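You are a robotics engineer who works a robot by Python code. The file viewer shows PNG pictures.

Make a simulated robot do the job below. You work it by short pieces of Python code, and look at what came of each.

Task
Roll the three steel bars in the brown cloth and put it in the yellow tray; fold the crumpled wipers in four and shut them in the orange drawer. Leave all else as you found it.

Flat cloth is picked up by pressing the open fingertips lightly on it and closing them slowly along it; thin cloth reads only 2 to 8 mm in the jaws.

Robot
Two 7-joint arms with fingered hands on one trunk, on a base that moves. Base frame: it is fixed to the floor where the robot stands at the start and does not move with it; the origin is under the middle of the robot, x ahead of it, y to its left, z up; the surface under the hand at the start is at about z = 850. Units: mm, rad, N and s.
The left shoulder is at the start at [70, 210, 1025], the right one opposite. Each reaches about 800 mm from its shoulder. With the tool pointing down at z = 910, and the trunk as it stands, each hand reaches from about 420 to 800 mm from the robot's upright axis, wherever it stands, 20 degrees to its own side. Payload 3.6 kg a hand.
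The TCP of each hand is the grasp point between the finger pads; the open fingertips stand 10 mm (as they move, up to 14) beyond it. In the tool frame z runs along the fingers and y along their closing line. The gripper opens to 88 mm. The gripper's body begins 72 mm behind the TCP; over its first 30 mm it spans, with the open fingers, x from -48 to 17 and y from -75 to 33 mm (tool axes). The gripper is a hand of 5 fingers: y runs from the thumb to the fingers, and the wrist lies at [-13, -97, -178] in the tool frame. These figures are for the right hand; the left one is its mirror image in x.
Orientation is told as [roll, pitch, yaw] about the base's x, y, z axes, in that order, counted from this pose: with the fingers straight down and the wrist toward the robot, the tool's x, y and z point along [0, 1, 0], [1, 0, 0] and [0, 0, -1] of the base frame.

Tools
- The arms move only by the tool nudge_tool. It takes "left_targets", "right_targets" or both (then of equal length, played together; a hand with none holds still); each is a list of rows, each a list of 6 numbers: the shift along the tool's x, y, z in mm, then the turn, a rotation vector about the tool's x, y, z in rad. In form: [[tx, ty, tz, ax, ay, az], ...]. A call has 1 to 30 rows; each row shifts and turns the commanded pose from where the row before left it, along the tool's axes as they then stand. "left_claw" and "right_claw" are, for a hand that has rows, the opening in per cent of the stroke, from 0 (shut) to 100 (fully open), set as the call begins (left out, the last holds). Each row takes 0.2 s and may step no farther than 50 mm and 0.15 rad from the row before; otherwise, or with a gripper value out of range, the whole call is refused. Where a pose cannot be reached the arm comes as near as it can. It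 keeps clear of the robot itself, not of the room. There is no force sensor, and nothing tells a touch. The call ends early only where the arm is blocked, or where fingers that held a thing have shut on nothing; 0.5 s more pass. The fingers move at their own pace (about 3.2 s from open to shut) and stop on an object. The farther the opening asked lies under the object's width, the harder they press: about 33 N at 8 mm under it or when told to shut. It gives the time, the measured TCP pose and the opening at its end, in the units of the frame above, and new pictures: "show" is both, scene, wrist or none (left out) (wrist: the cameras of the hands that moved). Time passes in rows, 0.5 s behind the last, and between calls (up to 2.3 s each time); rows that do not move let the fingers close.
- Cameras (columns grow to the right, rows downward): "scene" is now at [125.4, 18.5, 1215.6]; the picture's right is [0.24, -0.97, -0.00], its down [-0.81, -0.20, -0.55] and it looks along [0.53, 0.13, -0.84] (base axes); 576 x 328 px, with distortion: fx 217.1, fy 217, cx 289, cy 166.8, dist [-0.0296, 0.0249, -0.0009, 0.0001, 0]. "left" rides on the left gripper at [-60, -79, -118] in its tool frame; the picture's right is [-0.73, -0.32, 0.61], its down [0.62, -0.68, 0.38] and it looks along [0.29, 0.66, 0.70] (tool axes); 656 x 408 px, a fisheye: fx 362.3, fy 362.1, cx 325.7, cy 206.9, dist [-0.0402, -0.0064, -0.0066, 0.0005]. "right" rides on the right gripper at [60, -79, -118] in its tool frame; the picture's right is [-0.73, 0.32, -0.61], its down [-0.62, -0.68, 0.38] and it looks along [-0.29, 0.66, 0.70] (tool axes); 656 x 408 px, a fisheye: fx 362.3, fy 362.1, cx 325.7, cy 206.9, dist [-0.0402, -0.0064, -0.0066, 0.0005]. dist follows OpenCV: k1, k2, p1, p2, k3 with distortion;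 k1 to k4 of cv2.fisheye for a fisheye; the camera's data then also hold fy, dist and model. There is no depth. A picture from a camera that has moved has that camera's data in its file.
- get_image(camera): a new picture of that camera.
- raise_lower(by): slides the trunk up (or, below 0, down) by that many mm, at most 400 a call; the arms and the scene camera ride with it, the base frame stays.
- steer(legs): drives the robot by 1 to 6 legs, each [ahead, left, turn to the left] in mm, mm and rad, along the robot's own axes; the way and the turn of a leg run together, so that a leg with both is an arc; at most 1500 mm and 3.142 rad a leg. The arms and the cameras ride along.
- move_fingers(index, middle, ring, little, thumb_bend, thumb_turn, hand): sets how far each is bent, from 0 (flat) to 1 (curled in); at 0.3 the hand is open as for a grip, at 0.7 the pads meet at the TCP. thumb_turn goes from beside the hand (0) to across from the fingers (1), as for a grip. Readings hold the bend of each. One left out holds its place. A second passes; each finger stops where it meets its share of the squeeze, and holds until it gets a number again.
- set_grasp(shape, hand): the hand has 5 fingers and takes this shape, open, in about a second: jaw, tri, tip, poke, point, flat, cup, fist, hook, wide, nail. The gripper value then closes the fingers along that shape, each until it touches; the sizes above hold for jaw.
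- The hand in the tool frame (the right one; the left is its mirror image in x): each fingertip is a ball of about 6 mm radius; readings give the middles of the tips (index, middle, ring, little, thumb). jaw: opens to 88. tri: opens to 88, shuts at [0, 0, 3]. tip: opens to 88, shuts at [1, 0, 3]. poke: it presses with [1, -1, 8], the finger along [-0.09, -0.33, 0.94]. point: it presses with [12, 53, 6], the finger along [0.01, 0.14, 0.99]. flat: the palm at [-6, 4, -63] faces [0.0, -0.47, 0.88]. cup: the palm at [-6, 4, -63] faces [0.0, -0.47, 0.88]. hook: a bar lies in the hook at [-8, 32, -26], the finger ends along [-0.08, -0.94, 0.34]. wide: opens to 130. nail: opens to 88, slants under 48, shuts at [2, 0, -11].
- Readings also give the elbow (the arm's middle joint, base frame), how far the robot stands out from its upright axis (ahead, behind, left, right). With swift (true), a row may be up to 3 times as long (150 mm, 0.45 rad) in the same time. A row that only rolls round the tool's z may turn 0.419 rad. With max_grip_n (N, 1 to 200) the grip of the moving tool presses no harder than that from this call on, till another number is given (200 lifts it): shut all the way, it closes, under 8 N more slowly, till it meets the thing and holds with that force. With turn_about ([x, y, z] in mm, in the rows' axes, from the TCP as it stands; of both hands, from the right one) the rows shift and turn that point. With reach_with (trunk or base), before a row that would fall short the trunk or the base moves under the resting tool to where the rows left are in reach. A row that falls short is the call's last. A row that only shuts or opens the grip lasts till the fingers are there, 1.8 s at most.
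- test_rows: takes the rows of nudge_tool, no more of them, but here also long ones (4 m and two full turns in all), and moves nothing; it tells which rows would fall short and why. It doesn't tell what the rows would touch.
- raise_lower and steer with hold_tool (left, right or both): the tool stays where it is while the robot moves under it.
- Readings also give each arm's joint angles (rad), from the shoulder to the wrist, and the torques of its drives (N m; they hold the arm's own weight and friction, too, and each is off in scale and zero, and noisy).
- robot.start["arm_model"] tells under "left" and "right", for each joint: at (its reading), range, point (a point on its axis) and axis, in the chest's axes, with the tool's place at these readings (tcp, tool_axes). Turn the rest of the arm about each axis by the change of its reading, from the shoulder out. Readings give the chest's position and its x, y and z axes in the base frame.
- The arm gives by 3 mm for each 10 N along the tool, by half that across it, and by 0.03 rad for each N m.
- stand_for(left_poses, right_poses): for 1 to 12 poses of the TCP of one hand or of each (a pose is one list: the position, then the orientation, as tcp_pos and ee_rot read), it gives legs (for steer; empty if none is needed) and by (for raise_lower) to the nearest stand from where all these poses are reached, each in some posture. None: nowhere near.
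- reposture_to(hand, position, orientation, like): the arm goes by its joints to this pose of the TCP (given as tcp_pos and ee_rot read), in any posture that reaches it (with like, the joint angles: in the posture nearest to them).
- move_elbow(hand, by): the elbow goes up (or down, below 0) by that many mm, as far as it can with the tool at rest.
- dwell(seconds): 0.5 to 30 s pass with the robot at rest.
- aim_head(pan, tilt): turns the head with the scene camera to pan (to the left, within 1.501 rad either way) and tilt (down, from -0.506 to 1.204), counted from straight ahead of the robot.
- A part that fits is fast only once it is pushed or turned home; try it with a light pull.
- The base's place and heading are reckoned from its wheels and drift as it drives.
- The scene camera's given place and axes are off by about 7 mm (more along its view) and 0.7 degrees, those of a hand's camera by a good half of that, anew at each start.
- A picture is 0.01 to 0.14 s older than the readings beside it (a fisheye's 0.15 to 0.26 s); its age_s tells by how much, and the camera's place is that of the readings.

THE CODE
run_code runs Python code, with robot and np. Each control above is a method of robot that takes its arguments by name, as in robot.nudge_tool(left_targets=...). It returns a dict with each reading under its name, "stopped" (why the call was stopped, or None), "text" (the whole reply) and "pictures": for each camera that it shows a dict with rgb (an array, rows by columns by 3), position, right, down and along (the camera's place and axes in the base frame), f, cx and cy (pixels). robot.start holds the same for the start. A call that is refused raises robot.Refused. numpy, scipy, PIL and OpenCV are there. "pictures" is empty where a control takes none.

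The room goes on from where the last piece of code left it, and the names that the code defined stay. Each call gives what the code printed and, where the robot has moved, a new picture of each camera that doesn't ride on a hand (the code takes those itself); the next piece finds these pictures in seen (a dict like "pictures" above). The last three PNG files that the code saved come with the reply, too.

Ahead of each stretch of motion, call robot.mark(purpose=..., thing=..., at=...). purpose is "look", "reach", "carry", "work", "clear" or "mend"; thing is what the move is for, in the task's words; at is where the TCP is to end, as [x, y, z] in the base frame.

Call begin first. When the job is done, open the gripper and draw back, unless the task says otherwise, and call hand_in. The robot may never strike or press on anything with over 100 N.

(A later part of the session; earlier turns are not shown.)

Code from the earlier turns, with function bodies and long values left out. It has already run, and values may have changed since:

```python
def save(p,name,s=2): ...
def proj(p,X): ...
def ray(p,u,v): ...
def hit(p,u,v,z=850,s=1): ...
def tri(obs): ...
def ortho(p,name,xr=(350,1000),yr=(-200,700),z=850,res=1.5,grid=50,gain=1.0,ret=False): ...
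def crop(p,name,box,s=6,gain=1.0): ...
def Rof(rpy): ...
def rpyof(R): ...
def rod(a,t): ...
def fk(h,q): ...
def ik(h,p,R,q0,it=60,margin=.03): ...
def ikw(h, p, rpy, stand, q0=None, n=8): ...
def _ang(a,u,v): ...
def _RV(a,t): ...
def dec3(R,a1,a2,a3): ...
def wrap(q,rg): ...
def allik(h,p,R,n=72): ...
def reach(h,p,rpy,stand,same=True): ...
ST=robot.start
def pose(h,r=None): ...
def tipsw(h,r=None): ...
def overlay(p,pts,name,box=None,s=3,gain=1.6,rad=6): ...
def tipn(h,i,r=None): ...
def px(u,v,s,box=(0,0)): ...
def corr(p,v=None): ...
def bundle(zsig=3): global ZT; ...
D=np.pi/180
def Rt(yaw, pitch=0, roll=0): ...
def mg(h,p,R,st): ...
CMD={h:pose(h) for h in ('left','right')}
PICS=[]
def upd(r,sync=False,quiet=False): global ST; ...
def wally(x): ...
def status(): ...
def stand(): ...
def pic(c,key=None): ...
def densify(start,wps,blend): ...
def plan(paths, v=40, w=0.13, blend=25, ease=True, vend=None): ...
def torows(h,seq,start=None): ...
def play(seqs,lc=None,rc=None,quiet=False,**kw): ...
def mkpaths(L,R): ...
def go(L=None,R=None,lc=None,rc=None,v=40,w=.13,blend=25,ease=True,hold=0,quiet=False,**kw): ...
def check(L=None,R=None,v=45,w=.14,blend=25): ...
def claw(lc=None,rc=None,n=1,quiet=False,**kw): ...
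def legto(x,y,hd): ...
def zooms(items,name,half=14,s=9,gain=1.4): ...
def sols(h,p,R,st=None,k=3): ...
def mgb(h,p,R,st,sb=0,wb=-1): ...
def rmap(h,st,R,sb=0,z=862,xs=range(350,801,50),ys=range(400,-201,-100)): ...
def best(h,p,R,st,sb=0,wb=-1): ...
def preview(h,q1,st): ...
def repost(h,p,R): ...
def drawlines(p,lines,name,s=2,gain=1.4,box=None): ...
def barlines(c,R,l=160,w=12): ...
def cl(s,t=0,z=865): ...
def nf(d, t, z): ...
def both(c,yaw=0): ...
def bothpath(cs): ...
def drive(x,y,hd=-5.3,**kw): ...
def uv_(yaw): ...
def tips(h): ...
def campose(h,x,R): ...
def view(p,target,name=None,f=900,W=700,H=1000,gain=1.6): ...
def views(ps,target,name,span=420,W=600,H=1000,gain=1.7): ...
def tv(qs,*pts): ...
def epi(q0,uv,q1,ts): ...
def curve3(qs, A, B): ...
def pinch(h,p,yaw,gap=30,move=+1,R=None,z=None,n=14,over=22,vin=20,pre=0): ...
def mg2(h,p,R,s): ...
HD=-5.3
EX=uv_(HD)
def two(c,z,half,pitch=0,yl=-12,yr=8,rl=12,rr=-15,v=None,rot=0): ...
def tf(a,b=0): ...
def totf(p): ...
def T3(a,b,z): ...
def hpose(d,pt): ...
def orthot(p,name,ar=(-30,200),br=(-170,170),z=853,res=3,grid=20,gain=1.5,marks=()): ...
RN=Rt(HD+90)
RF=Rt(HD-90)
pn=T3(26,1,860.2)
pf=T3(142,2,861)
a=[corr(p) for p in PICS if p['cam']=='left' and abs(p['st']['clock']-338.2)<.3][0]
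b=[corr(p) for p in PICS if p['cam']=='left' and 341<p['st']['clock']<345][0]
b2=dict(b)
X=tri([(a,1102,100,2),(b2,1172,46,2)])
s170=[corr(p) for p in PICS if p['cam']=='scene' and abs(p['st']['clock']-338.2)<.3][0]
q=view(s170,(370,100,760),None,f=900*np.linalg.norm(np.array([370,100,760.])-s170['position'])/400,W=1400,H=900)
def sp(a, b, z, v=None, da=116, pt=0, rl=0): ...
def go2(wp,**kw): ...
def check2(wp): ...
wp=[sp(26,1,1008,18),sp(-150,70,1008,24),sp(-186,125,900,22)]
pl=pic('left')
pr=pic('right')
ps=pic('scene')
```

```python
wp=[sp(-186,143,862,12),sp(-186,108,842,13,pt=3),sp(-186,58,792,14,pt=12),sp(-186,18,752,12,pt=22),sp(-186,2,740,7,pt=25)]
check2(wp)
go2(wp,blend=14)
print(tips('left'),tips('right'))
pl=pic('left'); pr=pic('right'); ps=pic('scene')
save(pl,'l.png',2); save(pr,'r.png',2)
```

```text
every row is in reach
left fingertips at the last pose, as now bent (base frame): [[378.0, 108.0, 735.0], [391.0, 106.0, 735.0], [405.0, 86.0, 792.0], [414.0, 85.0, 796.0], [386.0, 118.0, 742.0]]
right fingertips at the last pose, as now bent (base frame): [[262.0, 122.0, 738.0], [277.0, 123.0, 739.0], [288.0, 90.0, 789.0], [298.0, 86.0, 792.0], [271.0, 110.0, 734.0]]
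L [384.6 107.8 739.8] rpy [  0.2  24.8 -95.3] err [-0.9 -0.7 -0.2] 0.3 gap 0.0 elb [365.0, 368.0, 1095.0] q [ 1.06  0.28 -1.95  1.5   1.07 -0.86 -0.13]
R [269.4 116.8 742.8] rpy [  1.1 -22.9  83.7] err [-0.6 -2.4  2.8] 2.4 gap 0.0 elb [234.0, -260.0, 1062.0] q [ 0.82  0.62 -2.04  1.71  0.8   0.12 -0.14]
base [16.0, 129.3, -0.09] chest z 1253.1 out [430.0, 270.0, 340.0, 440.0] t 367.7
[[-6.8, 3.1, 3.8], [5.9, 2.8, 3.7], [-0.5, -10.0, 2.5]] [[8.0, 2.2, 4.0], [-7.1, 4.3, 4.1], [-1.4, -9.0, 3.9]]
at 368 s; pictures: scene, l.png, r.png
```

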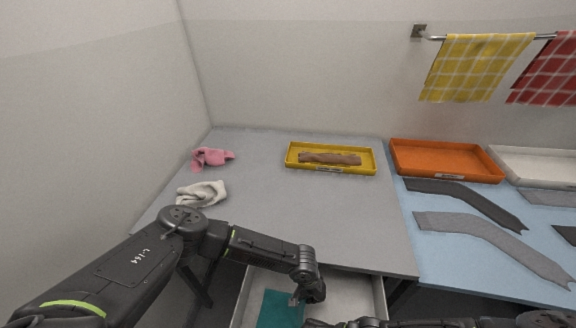

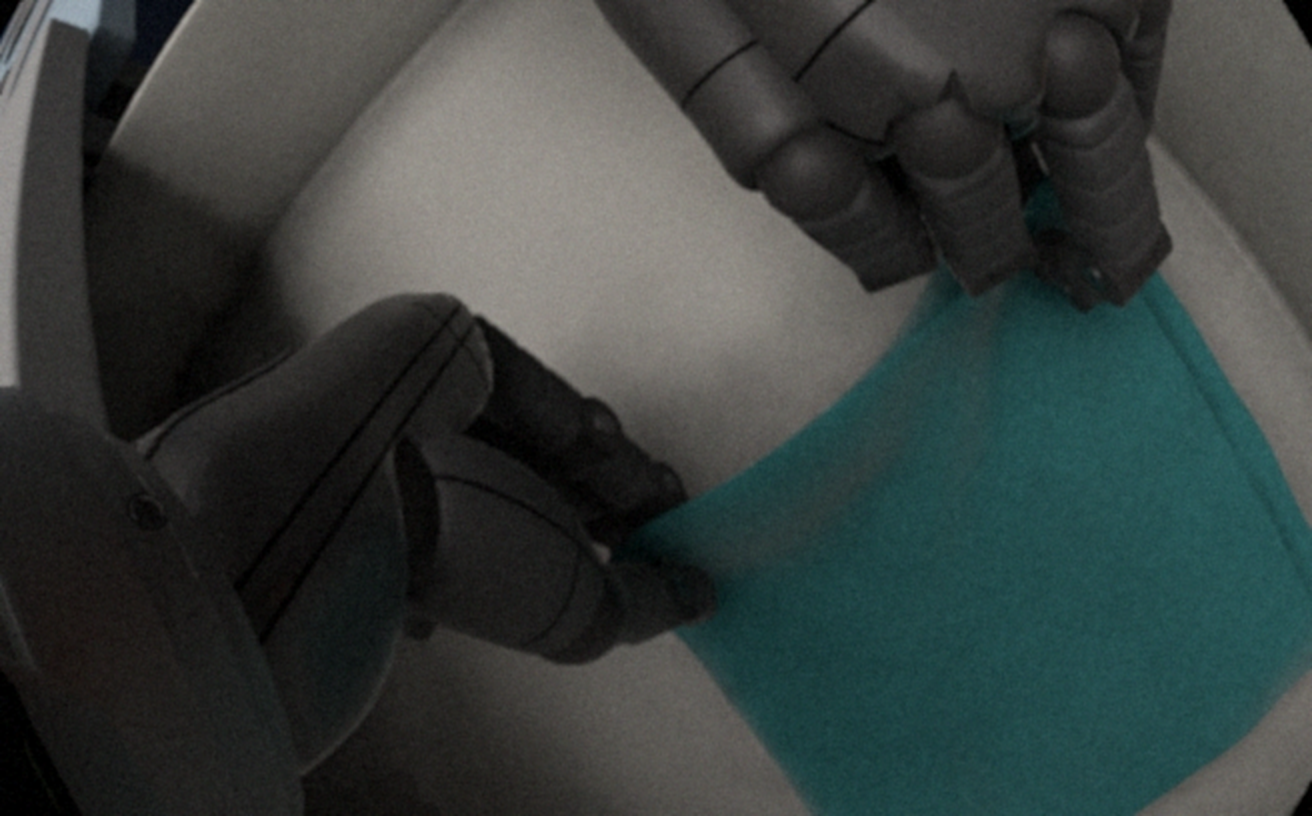

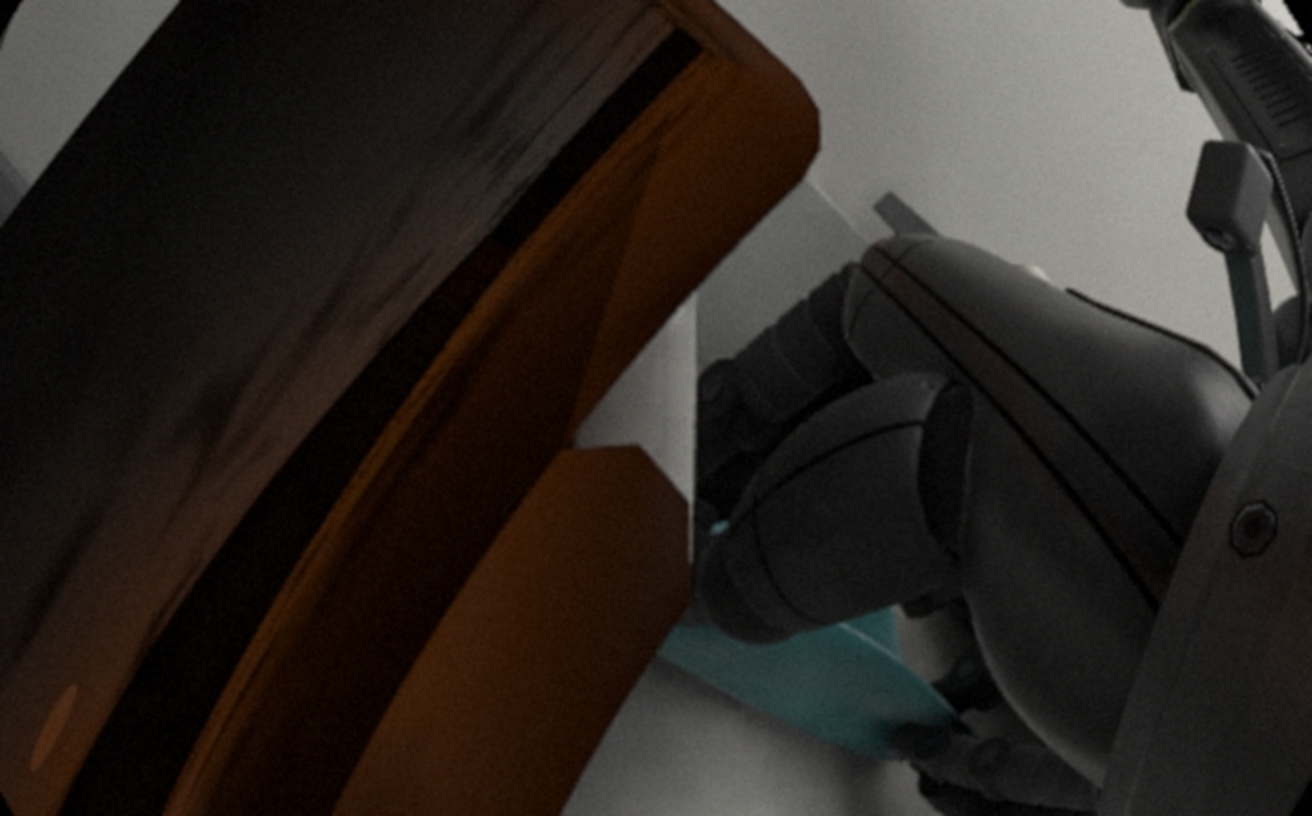

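```python
robot.mark(purpose='mend',thing='teal wiper',at=T3(-186,0,740).round(1).tolist())
go(R=[sp(-186,1,740,5,pt=13)[1]],w=.06)
robot.mark(purpose='clear',thing='teal wiper',at=T3(-180,-50,880).round(1).tolist())
l0=CMD['left']; r0=CMD['right']
Lw=[(l0[0]+[0,0,1],l0[1],.4),(T3(-70,-22,752),Rt(HD-90,-20),8),(T3(-72,-35,800),Rt(HD-90,-10),18),(T3(-60,0,900),Rt(HD-80),28)]
Rw=[(r0[0]+[0,0,1],r0[1],.4),(T3(-186,-22,752),Rt(HD+90,12),8),(T3(-186,-35,800),Rt(HD+90,6),18),(T3(-180,-60,900),Rt(HD+80),28)]
go(L=Lw,R=Rw,lc=30,rc=30,blend=12)
pl=pic('left'); pr=pic('right'); ps=pic('scene')
save(pl,'l.png',2); save(pr,'r.png',2); orthot(pr,'o2.png',ar=(-260,20),br=(-60,220),z=720,gain=1.8)
```

```text
L [384.8 107.4 739.7] rpy [  0.1  24.8 -95.3] err [-0.7 -1.1 -0.3] 0.2 gap 0.0 elb [365.0, 368.0, 1095.0] q [ 1.06  0.28 -1.95  1.5   1.07 -0.86 -0.13]
R [269.2 116.5 741.1] rpy [ -0.2 -13.2  84.8] err [-0.7 -1.7  1.1] 0.3 gap 0.0 elb [218.0, -261.0, 1050.0] q [ 0.72  0.63 -1.87  1.8   0.74 -0.21 -0.15]
base [16.1, 129.3, -0.09] chest z 1253.1 out [430.0, 270.0, 340.0, 440.0] t 369.2
L [394.7 104.2 900.1] rpy [  0.1   0.3 -85.5] err [-0.6 -1.3  0.1] 0.4 gap 31.1 elb [352.0, 482.0, 1152.0] q [ 1.18  0.68 -1.72  2.03  1.09 -0.72  0.02]
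R [270.1  56.3 900.9] rpy [ 0.   0.2 74.7] err [-0.1 -0.6  0.9] 0.2 gap 30.4 elb [204.0, -325.0, 1118.0] q [ 0.88  0.91 -1.64  2.44  0.69 -0.88  0.22]
base [16.0, 129.3, -0.09] chest z 1254.3 out [440.0, 270.0, 450.0, 500.0] t 374.2
at 374 s; pictures: scene, l.png, r.png, o2.png
```

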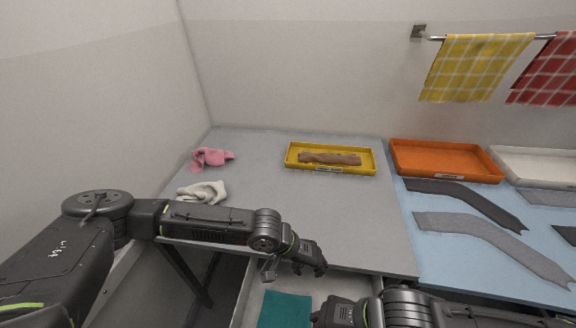

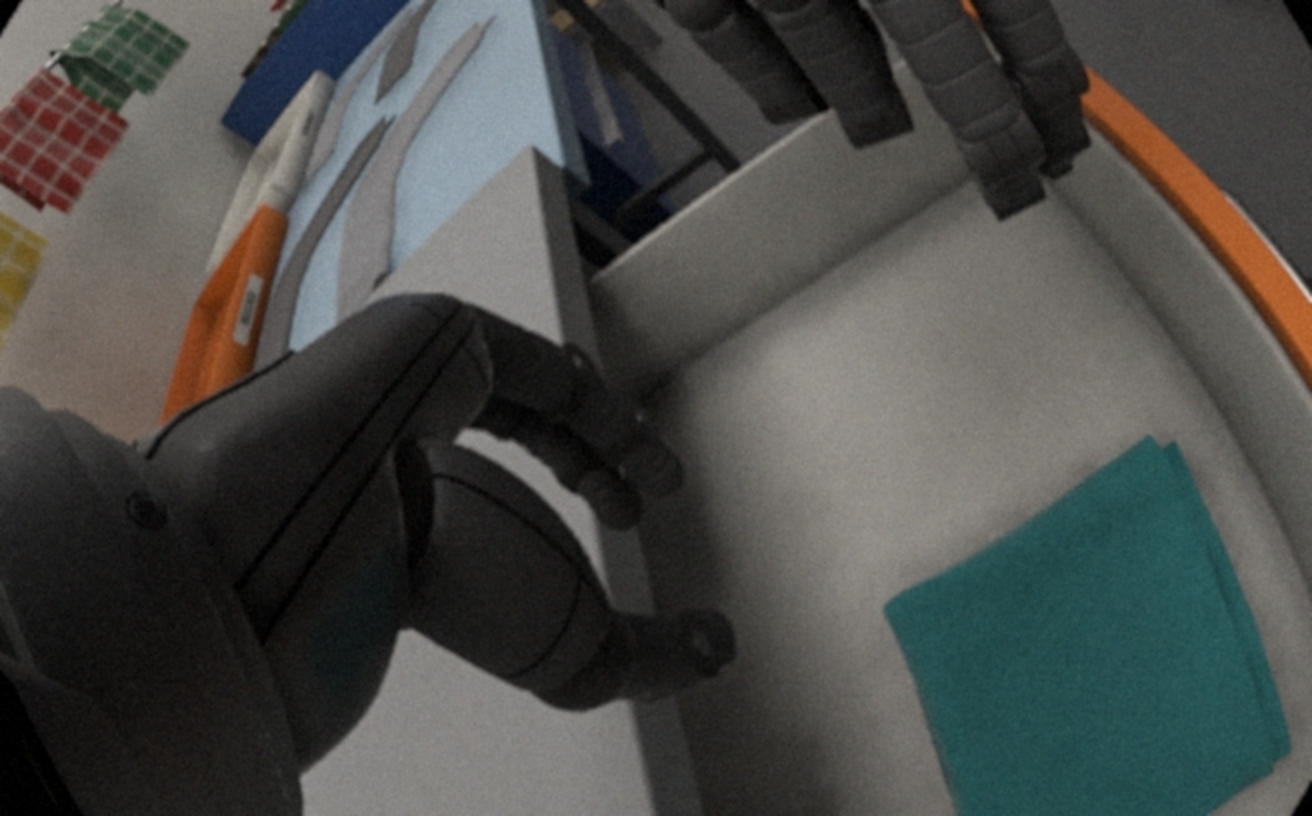

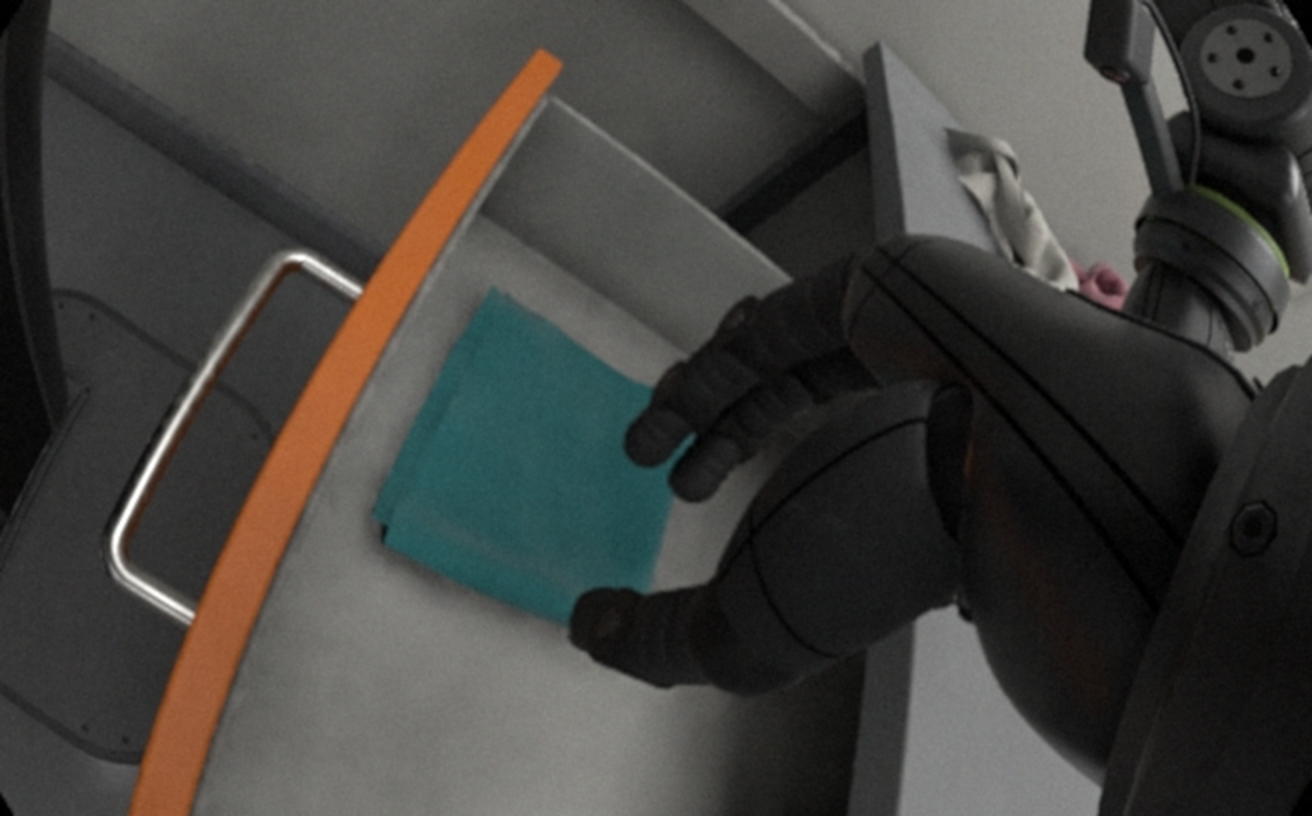

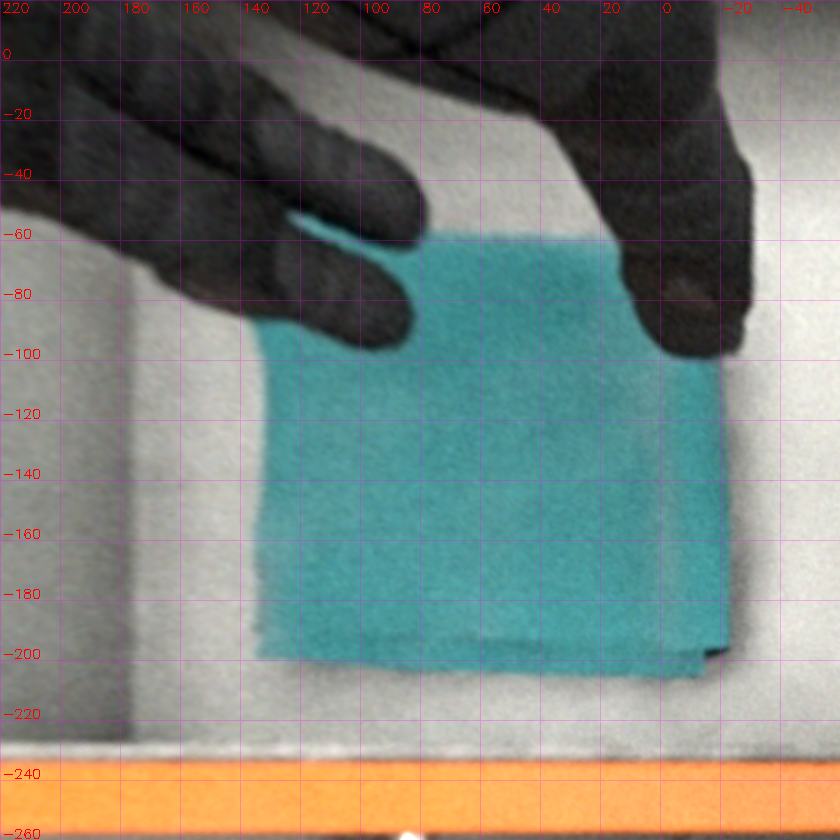

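```python
Lw=[(np.array([440,230,960.]),Rt(-55),40),(np.array([560,470,985.]),Rt(-10),40)]
Rw=[(np.array([340,30,950.]),Rt(60,0,10),40),(np.array([520,20,1000.]),Rt(20,0,45),40)]
check(L=Lw,R=Rw)
robot.mark(purpose='reach',thing='white wiper',at=[560,470,985])
go(L=Lw,R=Rw,lc=48,blend=60)
pl=pic('left'); pr=pic('right'); ps=pic('scene')
save(pl,'l.png',2)
V=views([ps,pl,pr],(660,520,865),'v.png',span=300,W=660,H=660,gain=1.3)
```

```text
every row is in reach
left fingertips at the last pose, as now bent (base frame): [[579.0, 459.0, 981.0], [581.0, 472.0, 982.0], [557.0, 491.0, 1031.0], [558.0, 501.0, 1037.0], [537.0, 473.0, 983.0]]
right fingertips at the last pose, as now bent (base frame): [[537.0, 33.0, 1004.0], [540.0, 24.0, 994.0], [531.0, -28.0, 1019.0], [533.0, -38.0, 1016.0], [498.0, 14.0, 999.0]]
L [559.7 469.2 985.4] rpy [-0.2 -0.1 -9.9] err [-0.3 -0.8  0.4] 0.3 gap 47.1 elb [206.0, 622.0, 1230.0] q [ 1.25  1.4  -1.5   1.85  1.13 -0.77  0.54]
R [ 519.9   19.6 1000.7] rpy [44.9 -0.1 20. ] err [-0.1 -0.4  0.7] 0.1 gap 30.4 elb [240.0, -317.0, 1148.0] q [ 1.04  0.86 -1.28  1.73  1.73 -0.62  0.39]
base [16.0, 129.3, -0.09] chest z 1252.5 out [570.0, 270.0, 570.0, 500.0] t 378.4
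at 378 s; pictures: scene, l.png, v.png
```

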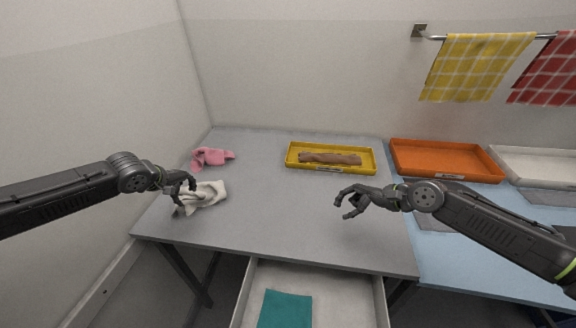

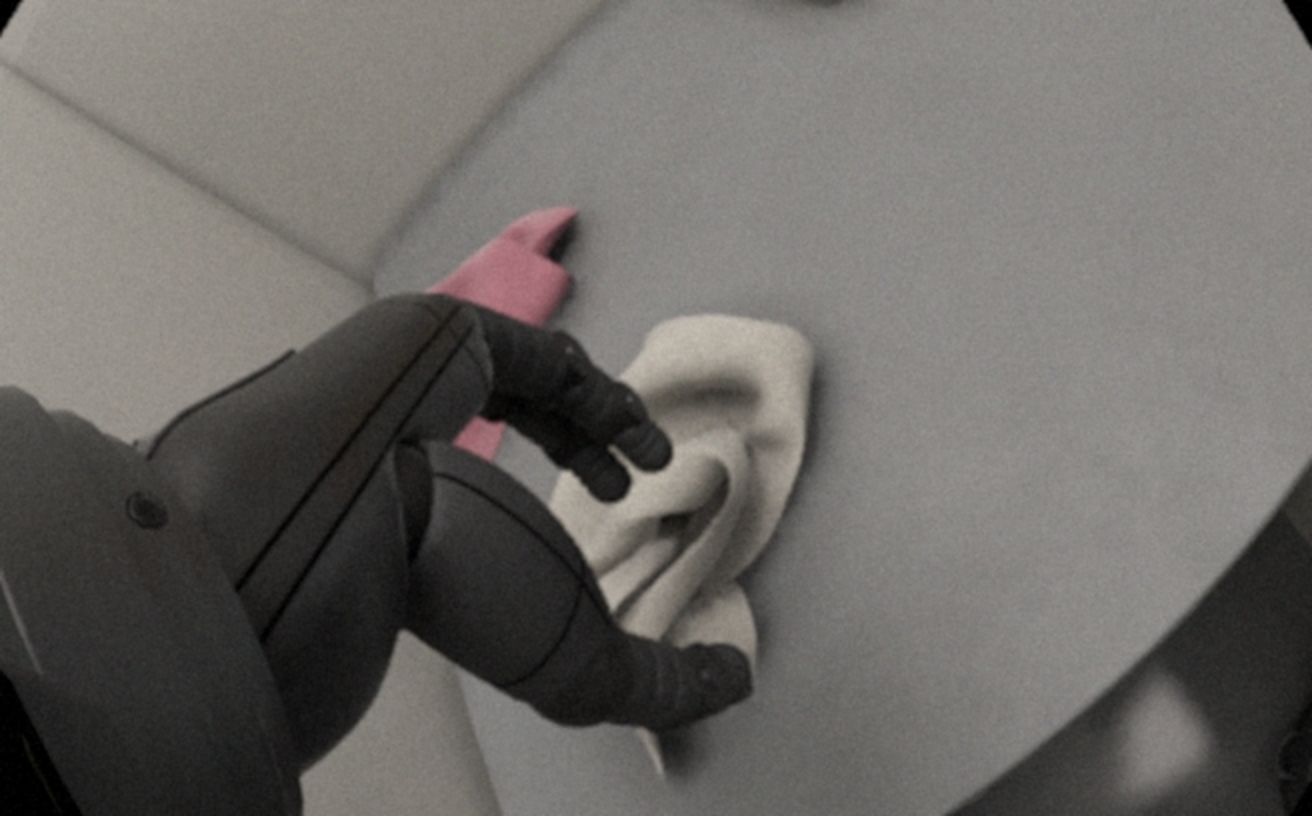

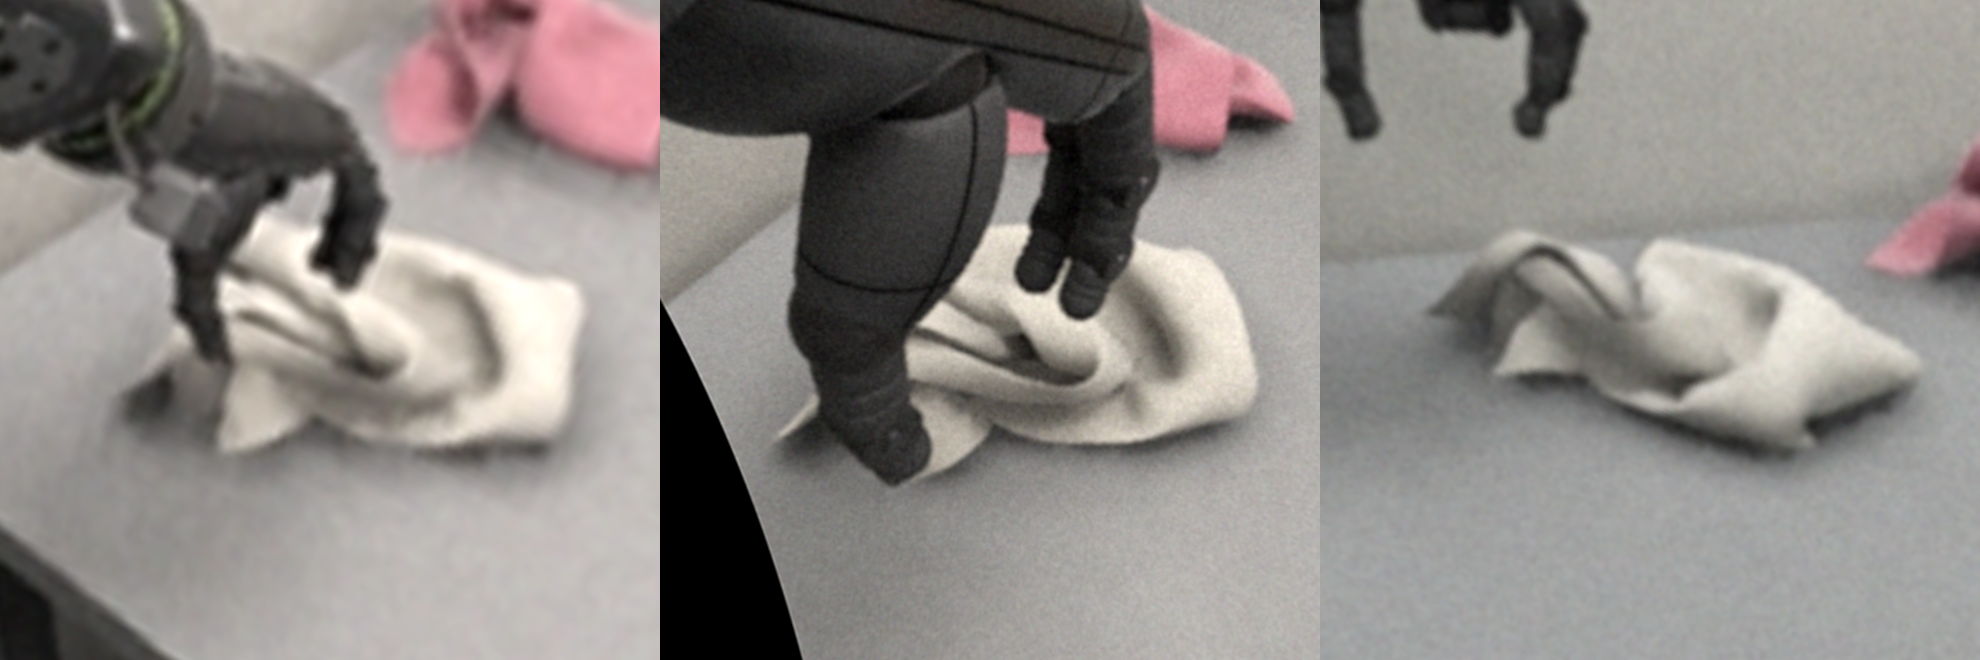

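```python
def cands(T,maxang=62):
    out=[]
    for i,p in enumerate(PICS):
        d=np.array(T,float)-p['position']; r=np.linalg.norm(d)
        try: uv=proj(p,np.array([T],float))[0]
        except Exception: continue
        h,w=p['rgb'].shape[:2]
        if d@p['along']/r>np.cos(maxang*D) and 25<uv[0]<w-25 and 25<uv[1]<h-25:
            px=p['rgb'][int(uv[1])-2:int(uv[1])+3,int(uv[0])-2:int(uv[0])+3].mean((0,1))
            out.append((round(r/p['f'],2),i,p['cam'],p['position'].round().tolist(),px.round().tolist()))
    return sorted(out)
for c_ in cands((600,545,865))[:28]: print(c_)
```

```text
(np.float64(0.82), 205, 'left', [472.0, 424.0, 1104.0], [38.0, 38.0, 37.0])
(np.float64(0.93), 51, 'left', [433.0, 283.0, 992.0], [26.0, 25.0, 23.0])
(np.float64(0.95), 25, 'left', [450.0, 270.0, 1004.0], [23.0, 22.0, 22.0])
(np.float64(0.96), 53, 'left', [437.0, 284.0, 1032.0], [27.0, 27.0, 25.0])
(np.float64(1.48), 92, 'right', [542.0, 49.0, 1057.0], [82.0, 82.0, 78.0])
(np.float64(1.55), 197, 'right', [214.0, 168.0, 1019.0], [20.0, 20.0, 19.0])
(np.float64(1.56), 192, 'right', [414.0, 24.0, 981.0], [159.0, 157.0, 150.0])
(np.float64(1.58), 194, 'right', [414.0, 25.0, 1017.0], [140.0, 137.0, 129.0])
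(np.float64(1.63), 190, 'right', [402.0, 20.0, 1044.0], [145.0, 142.0, 136.0])
(np.float64(1.7), 149, 'right', [511.0, 40.0, 1205.0], [82.0, 81.0, 77.0])
(np.float64(1.8), 89, 'right', [430.0, -56.0, 1051.0], [141.0, 138.0, 131.0])
(np.float64(1.8), 117, 'right', [475.0, 100.0, 1323.0], [80.0, 79.0, 79.0])
(np.float64(1.83), 206, 'right', [459.0, -46.0, 1127.0], [72.0, 70.0, 67.0])
(np.float64(1.86), 200, 'right', [199.0, 4.0, 822.0], [42.0, 41.0, 40.0])
(np.float64(1.94), 203, 'right', [192.0, -4.0, 1020.0], [130.0, 129.0, 122.0])
(np.float64(1.95), 148, 'right', [487.0, -60.0, 1211.0], [66.0, 66.0, 64.0])
(np.float64(2.03), 120, 'right', [508.0, -24.0, 1324.0], [25.0, 26.0, 26.0])
(np.float64(2.03), 123, 'right', [508.0, -24.0, 1324.0], [29.0, 29.0, 29.0])
(np.float64(2.03), 126, 'right', [531.0, -25.0, 1323.0], [34.0, 34.0, 32.0])
(np.float64(2.03), 128, 'right', [531.0, -25.0, 1323.0], [31.0, 30.0, 29.0])
(np.float64(2.03), 130, 'right', [531.0, -25.0, 1323.0], [35.0, 35.0, 33.0])
(np.float64(2.1), 136, 'right', [489.0, -169.0, 1105.0], [31.0, 48.0, 49.0])
(np.float64(2.1), 139, 'right', [489.0, -169.0, 1105.0], [26.0, 49.0, 49.0])
(np.float64(2.1), 142, 'right', [489.0, -169.0, 1105.0], [28.0, 50.0, 51.0])
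(np.float64(2.1), 145, 'right', [489.0, -169.0, 1105.0], [30.0, 47.0, 48.0])
(np.float64(2.11), 133, 'right', [503.0, -142.0, 1188.0], [36.0, 36.0, 35.0])
(np.float64(2.74), 0, 'scene', [353.0, 143.0, 1227.0], [67.0, 64.0, 59.0])
(np.float64(3.02), 5, 'scene', [357.0, 148.0, 1327.0], [82.0, 78.0, 73.0])
at 378 s; pictures: none, as the robot has not moved
```

```python
sel=[corr(PICS[i]) for i in (92,117,190,0)]
V=views(sel[:2],(630,540,865),'v.png',span=220,W=900,H=700,gain=1.35)
Vb=views(sel[2:],(630,540,865),'v1.png',span=220,W=900,H=700,gain=1.3)
l309=[corr(p) for p in PICS if p['cam']=='left' and abs(p['st']['clock']-309.3)<.3][0]
l327=[corr(p) for p in PICS if p['cam']=='left' and abs(p['st']['clock']-327.2)<.3][0]
Vc=views([l309,pl],(630,540,865),'v2.png',span=220,W=900,H=700,gain=1.3)
```

```text
at 378 s; pictures: v.png, v1.png, v2.png
```

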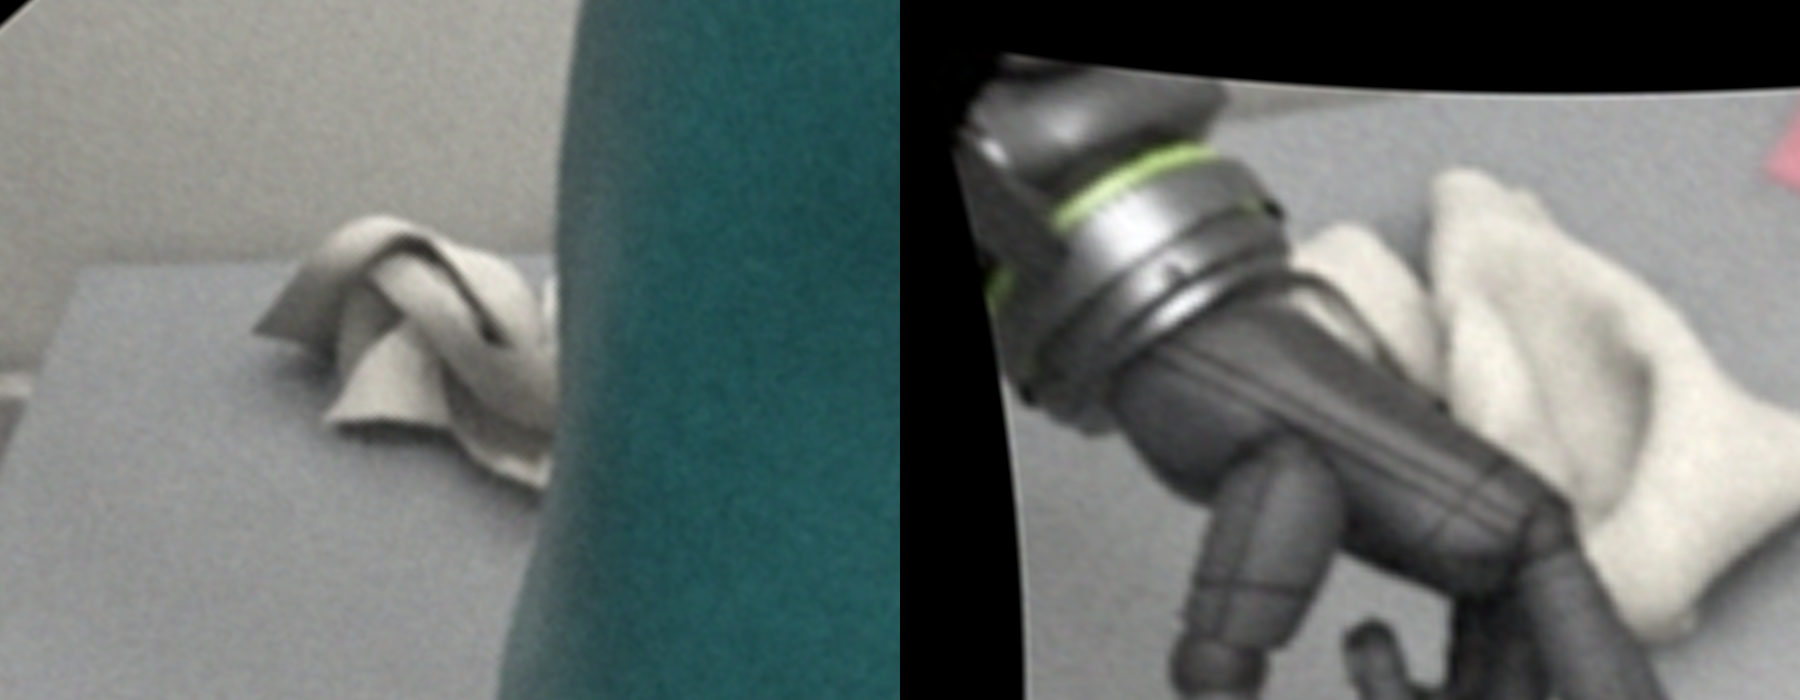

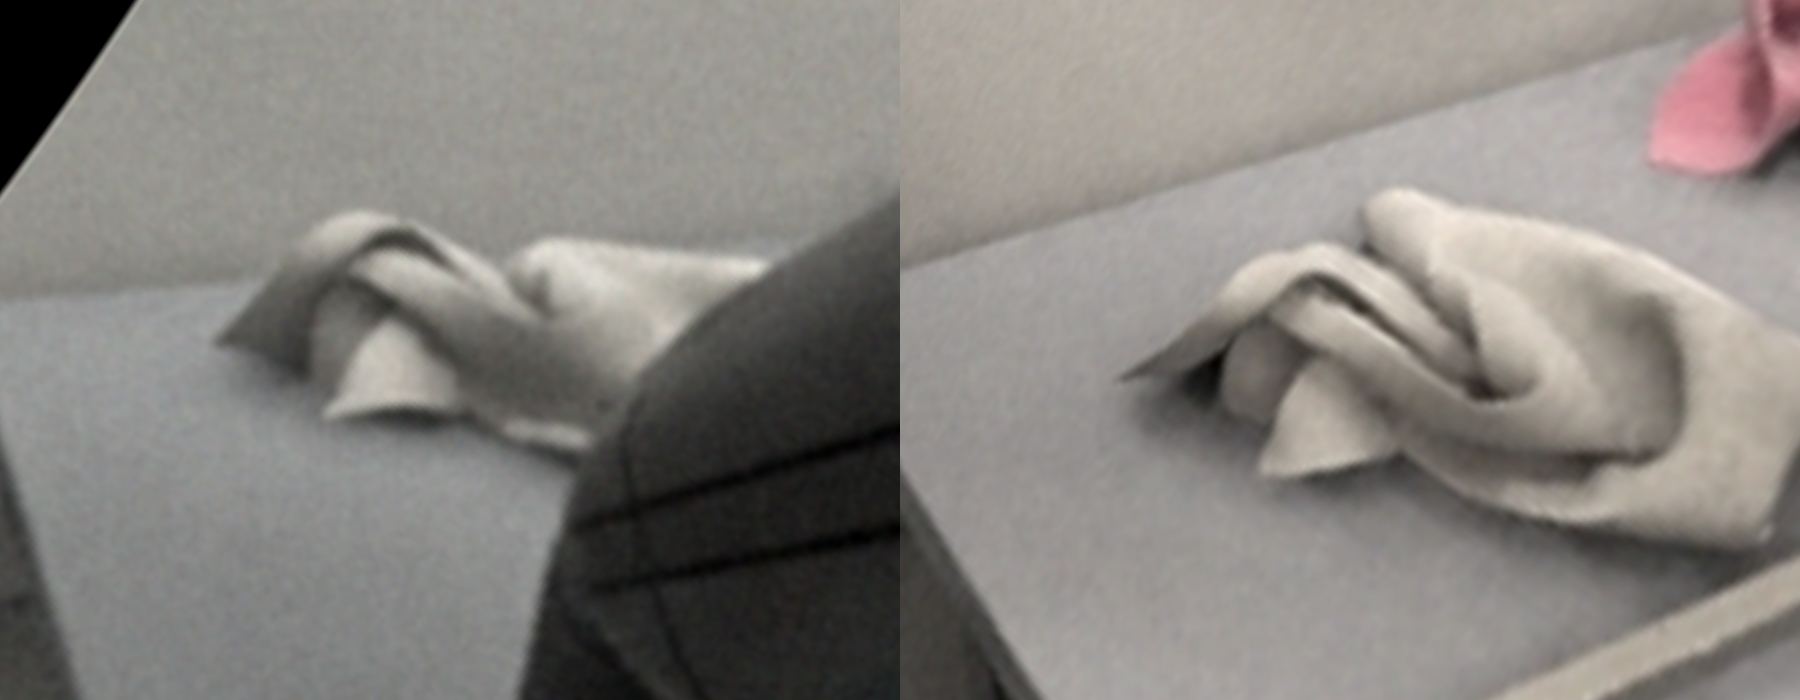

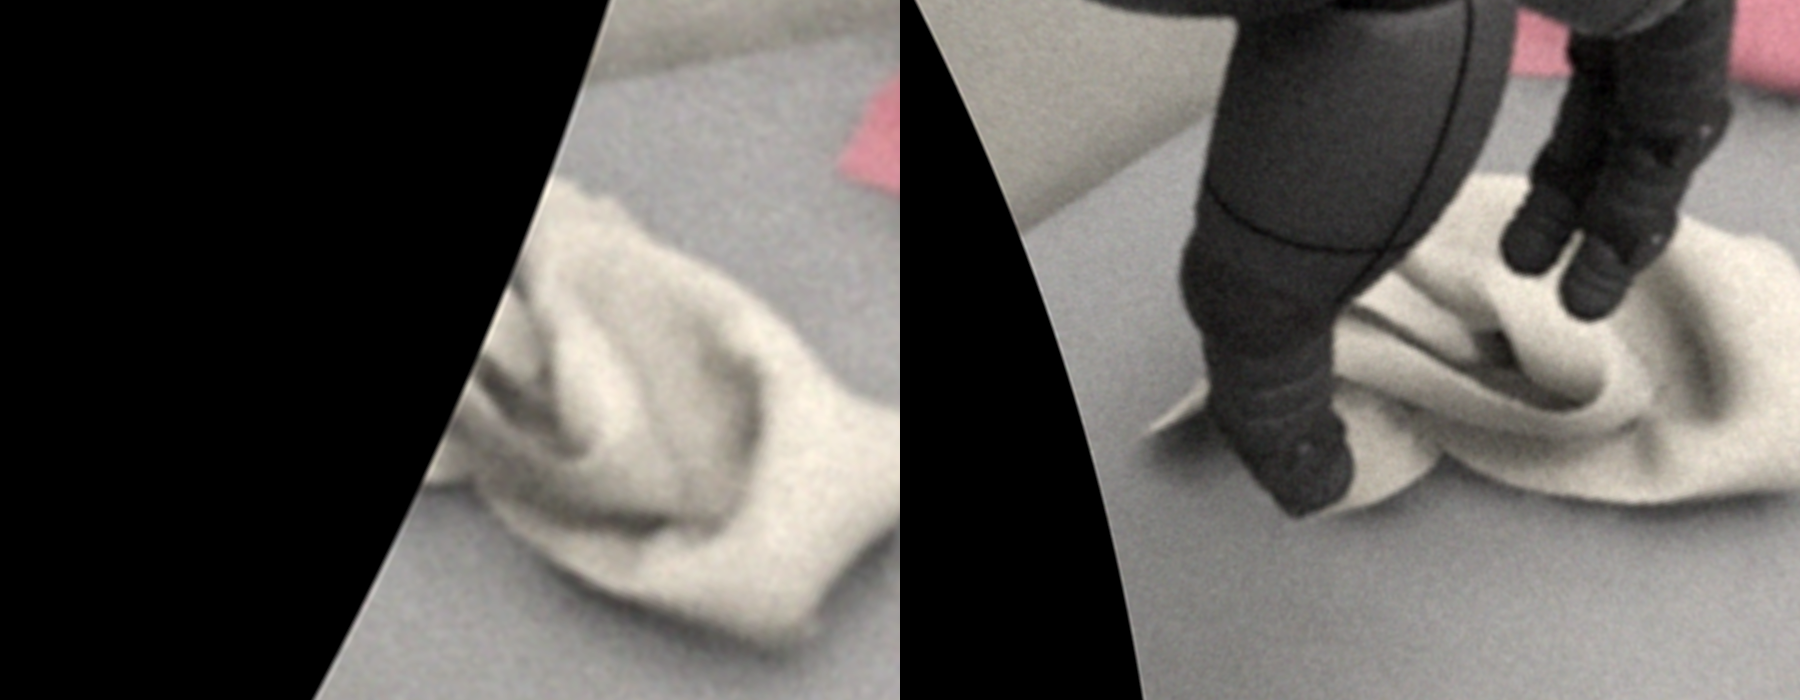

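```python
def mv(*obs): return tri([(q,u%900,v,1) for q,u,v in obs])
print('P1',mv((V[0],252,332),(Vb[0],215,343),(Vb[1],1120,380),(Vc[1],1142,437)))
print('P2',mv((V[0],326,422),(Vb[0],324,418),(Vb[1],1262,472),(Vc[1],1298,517)))
qq=[V[0],Vb[1]]
print('upper hem',curve3(qq,[(275,300),(300,265),(330,235),(375,214),(420,228)],[(1120,380),(1180,340),(1220,290),(1260,255),(1320,245),(1360,262)]))
print('inner hem',curve3(qq,[(290,290),(320,275),(360,262),(400,236),(430,240),(470,290),(495,340)],[(1120,380),(1190,345),(1240,315),(1280,300),(1310,272),(1350,285),(1420,335),(1470,375)]))
print('lower hem',curve3(qq,[(280,338),(305,345),(330,350)],[(1120,380),(1160,376),(1200,362),(1228,348)]))
print('P2 top',mv((V[0],405,322),(Vb[0],390,320),(Vb[1],1315,358)),'P2 right',mv((V[0],450,425),(Vb[0],462,412),(Vb[1],1398,452),(Vc[1],1442,455)))
```

```text
P1 (array([566.3, 571. , 864.5]), [3.8, 3.9, 2.2, 1.5])
P2 (array([583.5, 522. , 851.6]), [5.1, 3.4, 1.3, 4.0])
upper hem [[5.770e+02 5.590e+02 8.783e+02 1.000e-01]
 [5.848e+02 5.523e+02 8.917e+02 0.000e+00]
 [5.940e+02 5.491e+02 9.018e+02 1.000e-01]
 [6.073e+02 5.424e+02 9.098e+02 0.000e+00]
 [6.220e+02 5.476e+02 9.031e+02 0.000e+00]]
inner hem [[5.812e+02 5.489e+02 8.849e+02 0.000e+00]
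 [5.902e+02 5.452e+02 8.903e+02 1.000e-01]
 [6.019e+02 5.387e+02 8.959e+02 0.000e+00]
 [6.122e+02 5.249e+02 9.077e+02 0.000e+00]
 [6.198e+02 5.241e+02 9.048e+02 1.900e+00]
 [6.385e+02 5.522e+02 8.801e+02 3.000e-01]
 [6.330e+02 4.855e+02 8.880e+02 0.000e+00]]
lower hem [[5.786e+02 5.653e+02 8.632e+02 1.000e-01]
 [5.871e+02 5.705e+02 8.583e+02 1.000e-01]
 [5.957e+02 5.742e+02 8.546e+02 0.000e+00]]
P2 top (array([610.8, 532.2, 877.7]), [3.8, 4.0, 2.2]) P2 right (array([618.9, 498.4, 857.7]), [3.6, 2.9, 1.1, 1.0])
at 378 s; pictures: none, as the robot has not moved
```

```python
s374=[corr(p) for p in PICS if p['cam']=='scene' and abs(p['st']['clock']-374.2)<.3][0]
V=views([s374,pl,pr],(590,560,875),'v.png',span=130,W=660,H=660,gain=1.5)
```

```text
at 378 s; pictures: v.png
```

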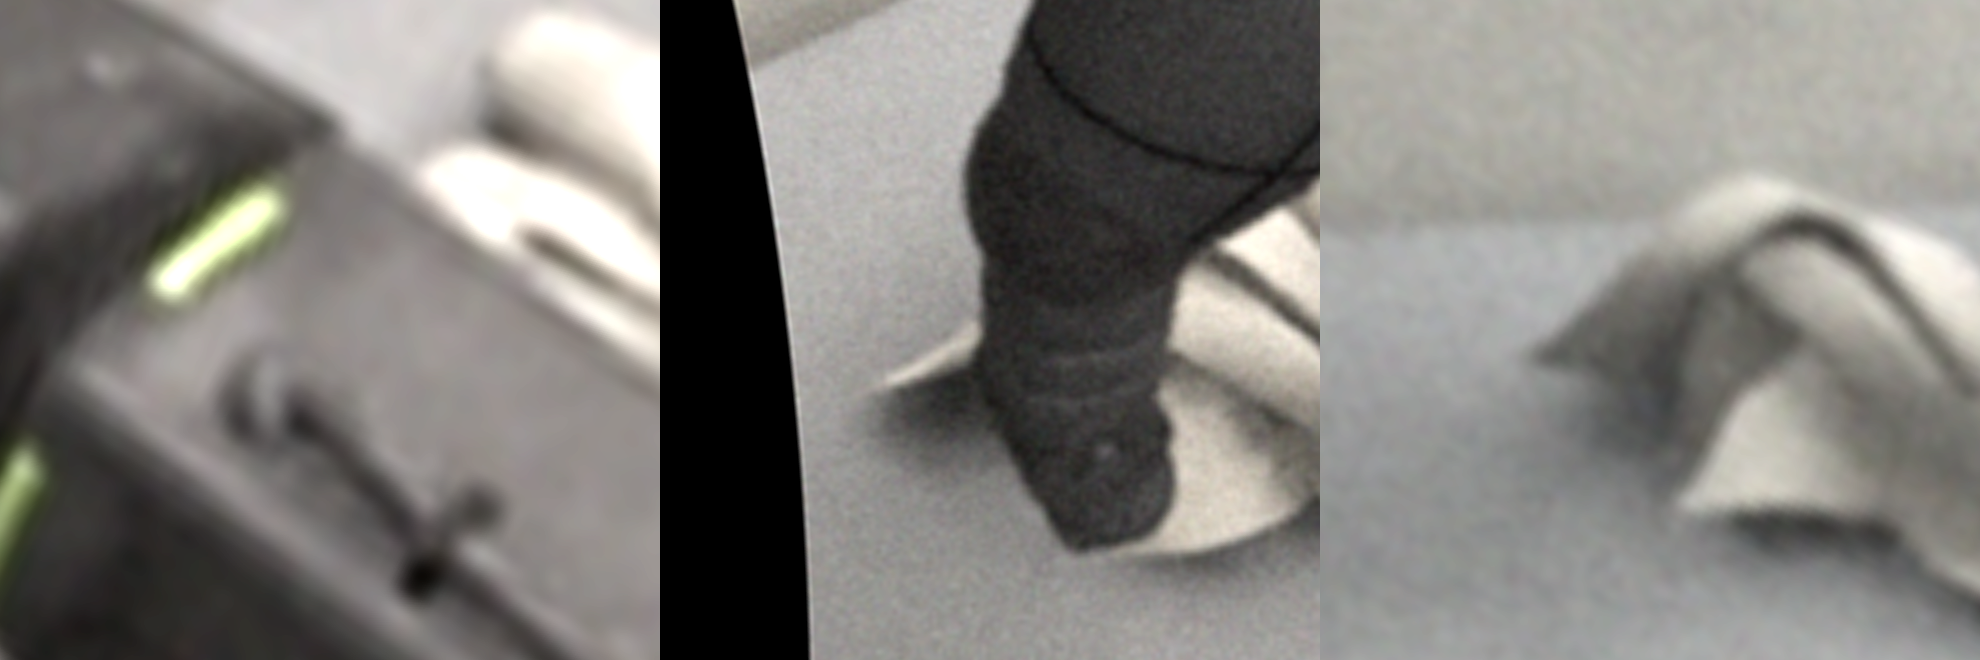

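```python
print('P1',tv(V,(872,392),(1532,355)),'P2',tv(V,(1080,550),(1680,510)))
print('upper',curve3(V,[(930,362),(975,335)],[(1532,355),(1600,290),(1660,235),(1710,195)]),curve3(V,[(930,372),(975,358)],[(1532,355),(1600,300),(1680,250),(1740,245)]))
s=stand(); G=np.array([580,566,869.])
for yw,pt,rl in ((80,18,-45),(70,18,-45),(60,15,-50),(80,10,-55),(65,20,-35)):
    print((yw,pt,rl),mg2('left',G,Rt(yw,pt,rl),s),mg2('left',G,Rt(yw,pt,rl),s[:3]+(1130,)))
RW=Rt(72,18,-45)
check(L=[(np.array([545,530,950.]),Rt(30,10,-25)),(G-55*RW[:,2],RW),(G,RW),(G+[0,-20,120],Rt(45,10,-25)),(np.array([580,200,1230.]),Rt(10,0,10))])
```

```text
P1 (array([566.9, 567.9, 868.2]), [0.9, 0.9]) P2 (array([583.7, 521.8, 851.9]), [4.1, 4.1])
upper [[5.741e+02 5.591e+02 8.794e+02 1.000e-01]
 [5.802e+02 5.530e+02 8.884e+02 0.000e+00]] [[5.731e+02 5.582e+02 8.779e+02 1.000e-01]
 [5.780e+02 5.505e+02 8.859e+02 1.000e-01]]
(80, 18, -45) (0.66, 0.39) (0.47, 0.15)
(70, 18, -45) (0.8, 0.24) (0.52, -1.0)
(60, 15, -50) (0.97, 0.35) (0.64, 0.06)
(80, 10, -55) (0.76, 0.3) (0.53, -1.0)
(65, 20, -35) (0.71, 0.12) (0.43, -1.0)
every row is in reach
left fingertips at the last pose, as now bent (base frame): [[609.0, 198.0, 1225.0], [607.0, 211.0, 1228.0], [571.0, 210.0, 1279.0], [568.0, 219.0, 1287.0], [548.0, 194.0, 1228.0]]
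at 378 s; pictures: scene
```

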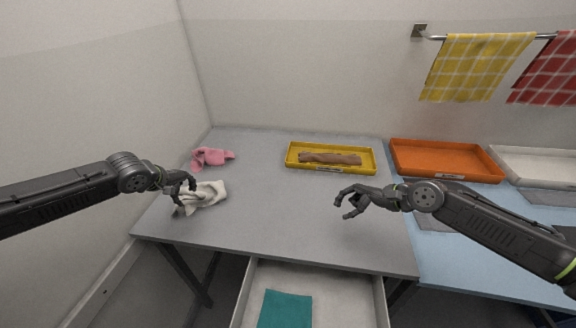

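```python
G=np.array([579,564,872.])
robot.mark(purpose='reach',thing='white wiper',at=G.tolist())
go(L=[(np.array([545,520,955.]),Rt(30,10,-25),25),(G-55*RW[:,2],RW,20)],lc=24,blend=30)
pl=pic('left'); pr=pic('right'); ps=pic('scene')
V=views([pl,pr],(580,560,875),'v.png',span=130,W=900,H=800,gain=1.5)
```

```text
L [537.4 563.3 909.4] rpy [-45.  -18.1  71.9] err [-0.9 -1.3  0.4] 0.1 gap 25.1 elb [197.0, 618.0, 1188.0] q [ 0.82  1.35 -1.64  1.87 -0.3  -1.22  3.  ]
R [ 519.8   19.3 1000.8] rpy [44.9 -0.1 19.9] err [-0.2 -0.7  0.8] 0.2 gap 30.4 elb [240.0, -317.0, 1149.0] q [ 1.04  0.86 -1.28  1.73  1.73 -0.62  0.39]
base [16.0, 129.3, -0.09] chest z 1253.4 out [570.0, 270.0, 570.0, 500.0] t 381.6
at 382 s; pictures: scene, v.png
```

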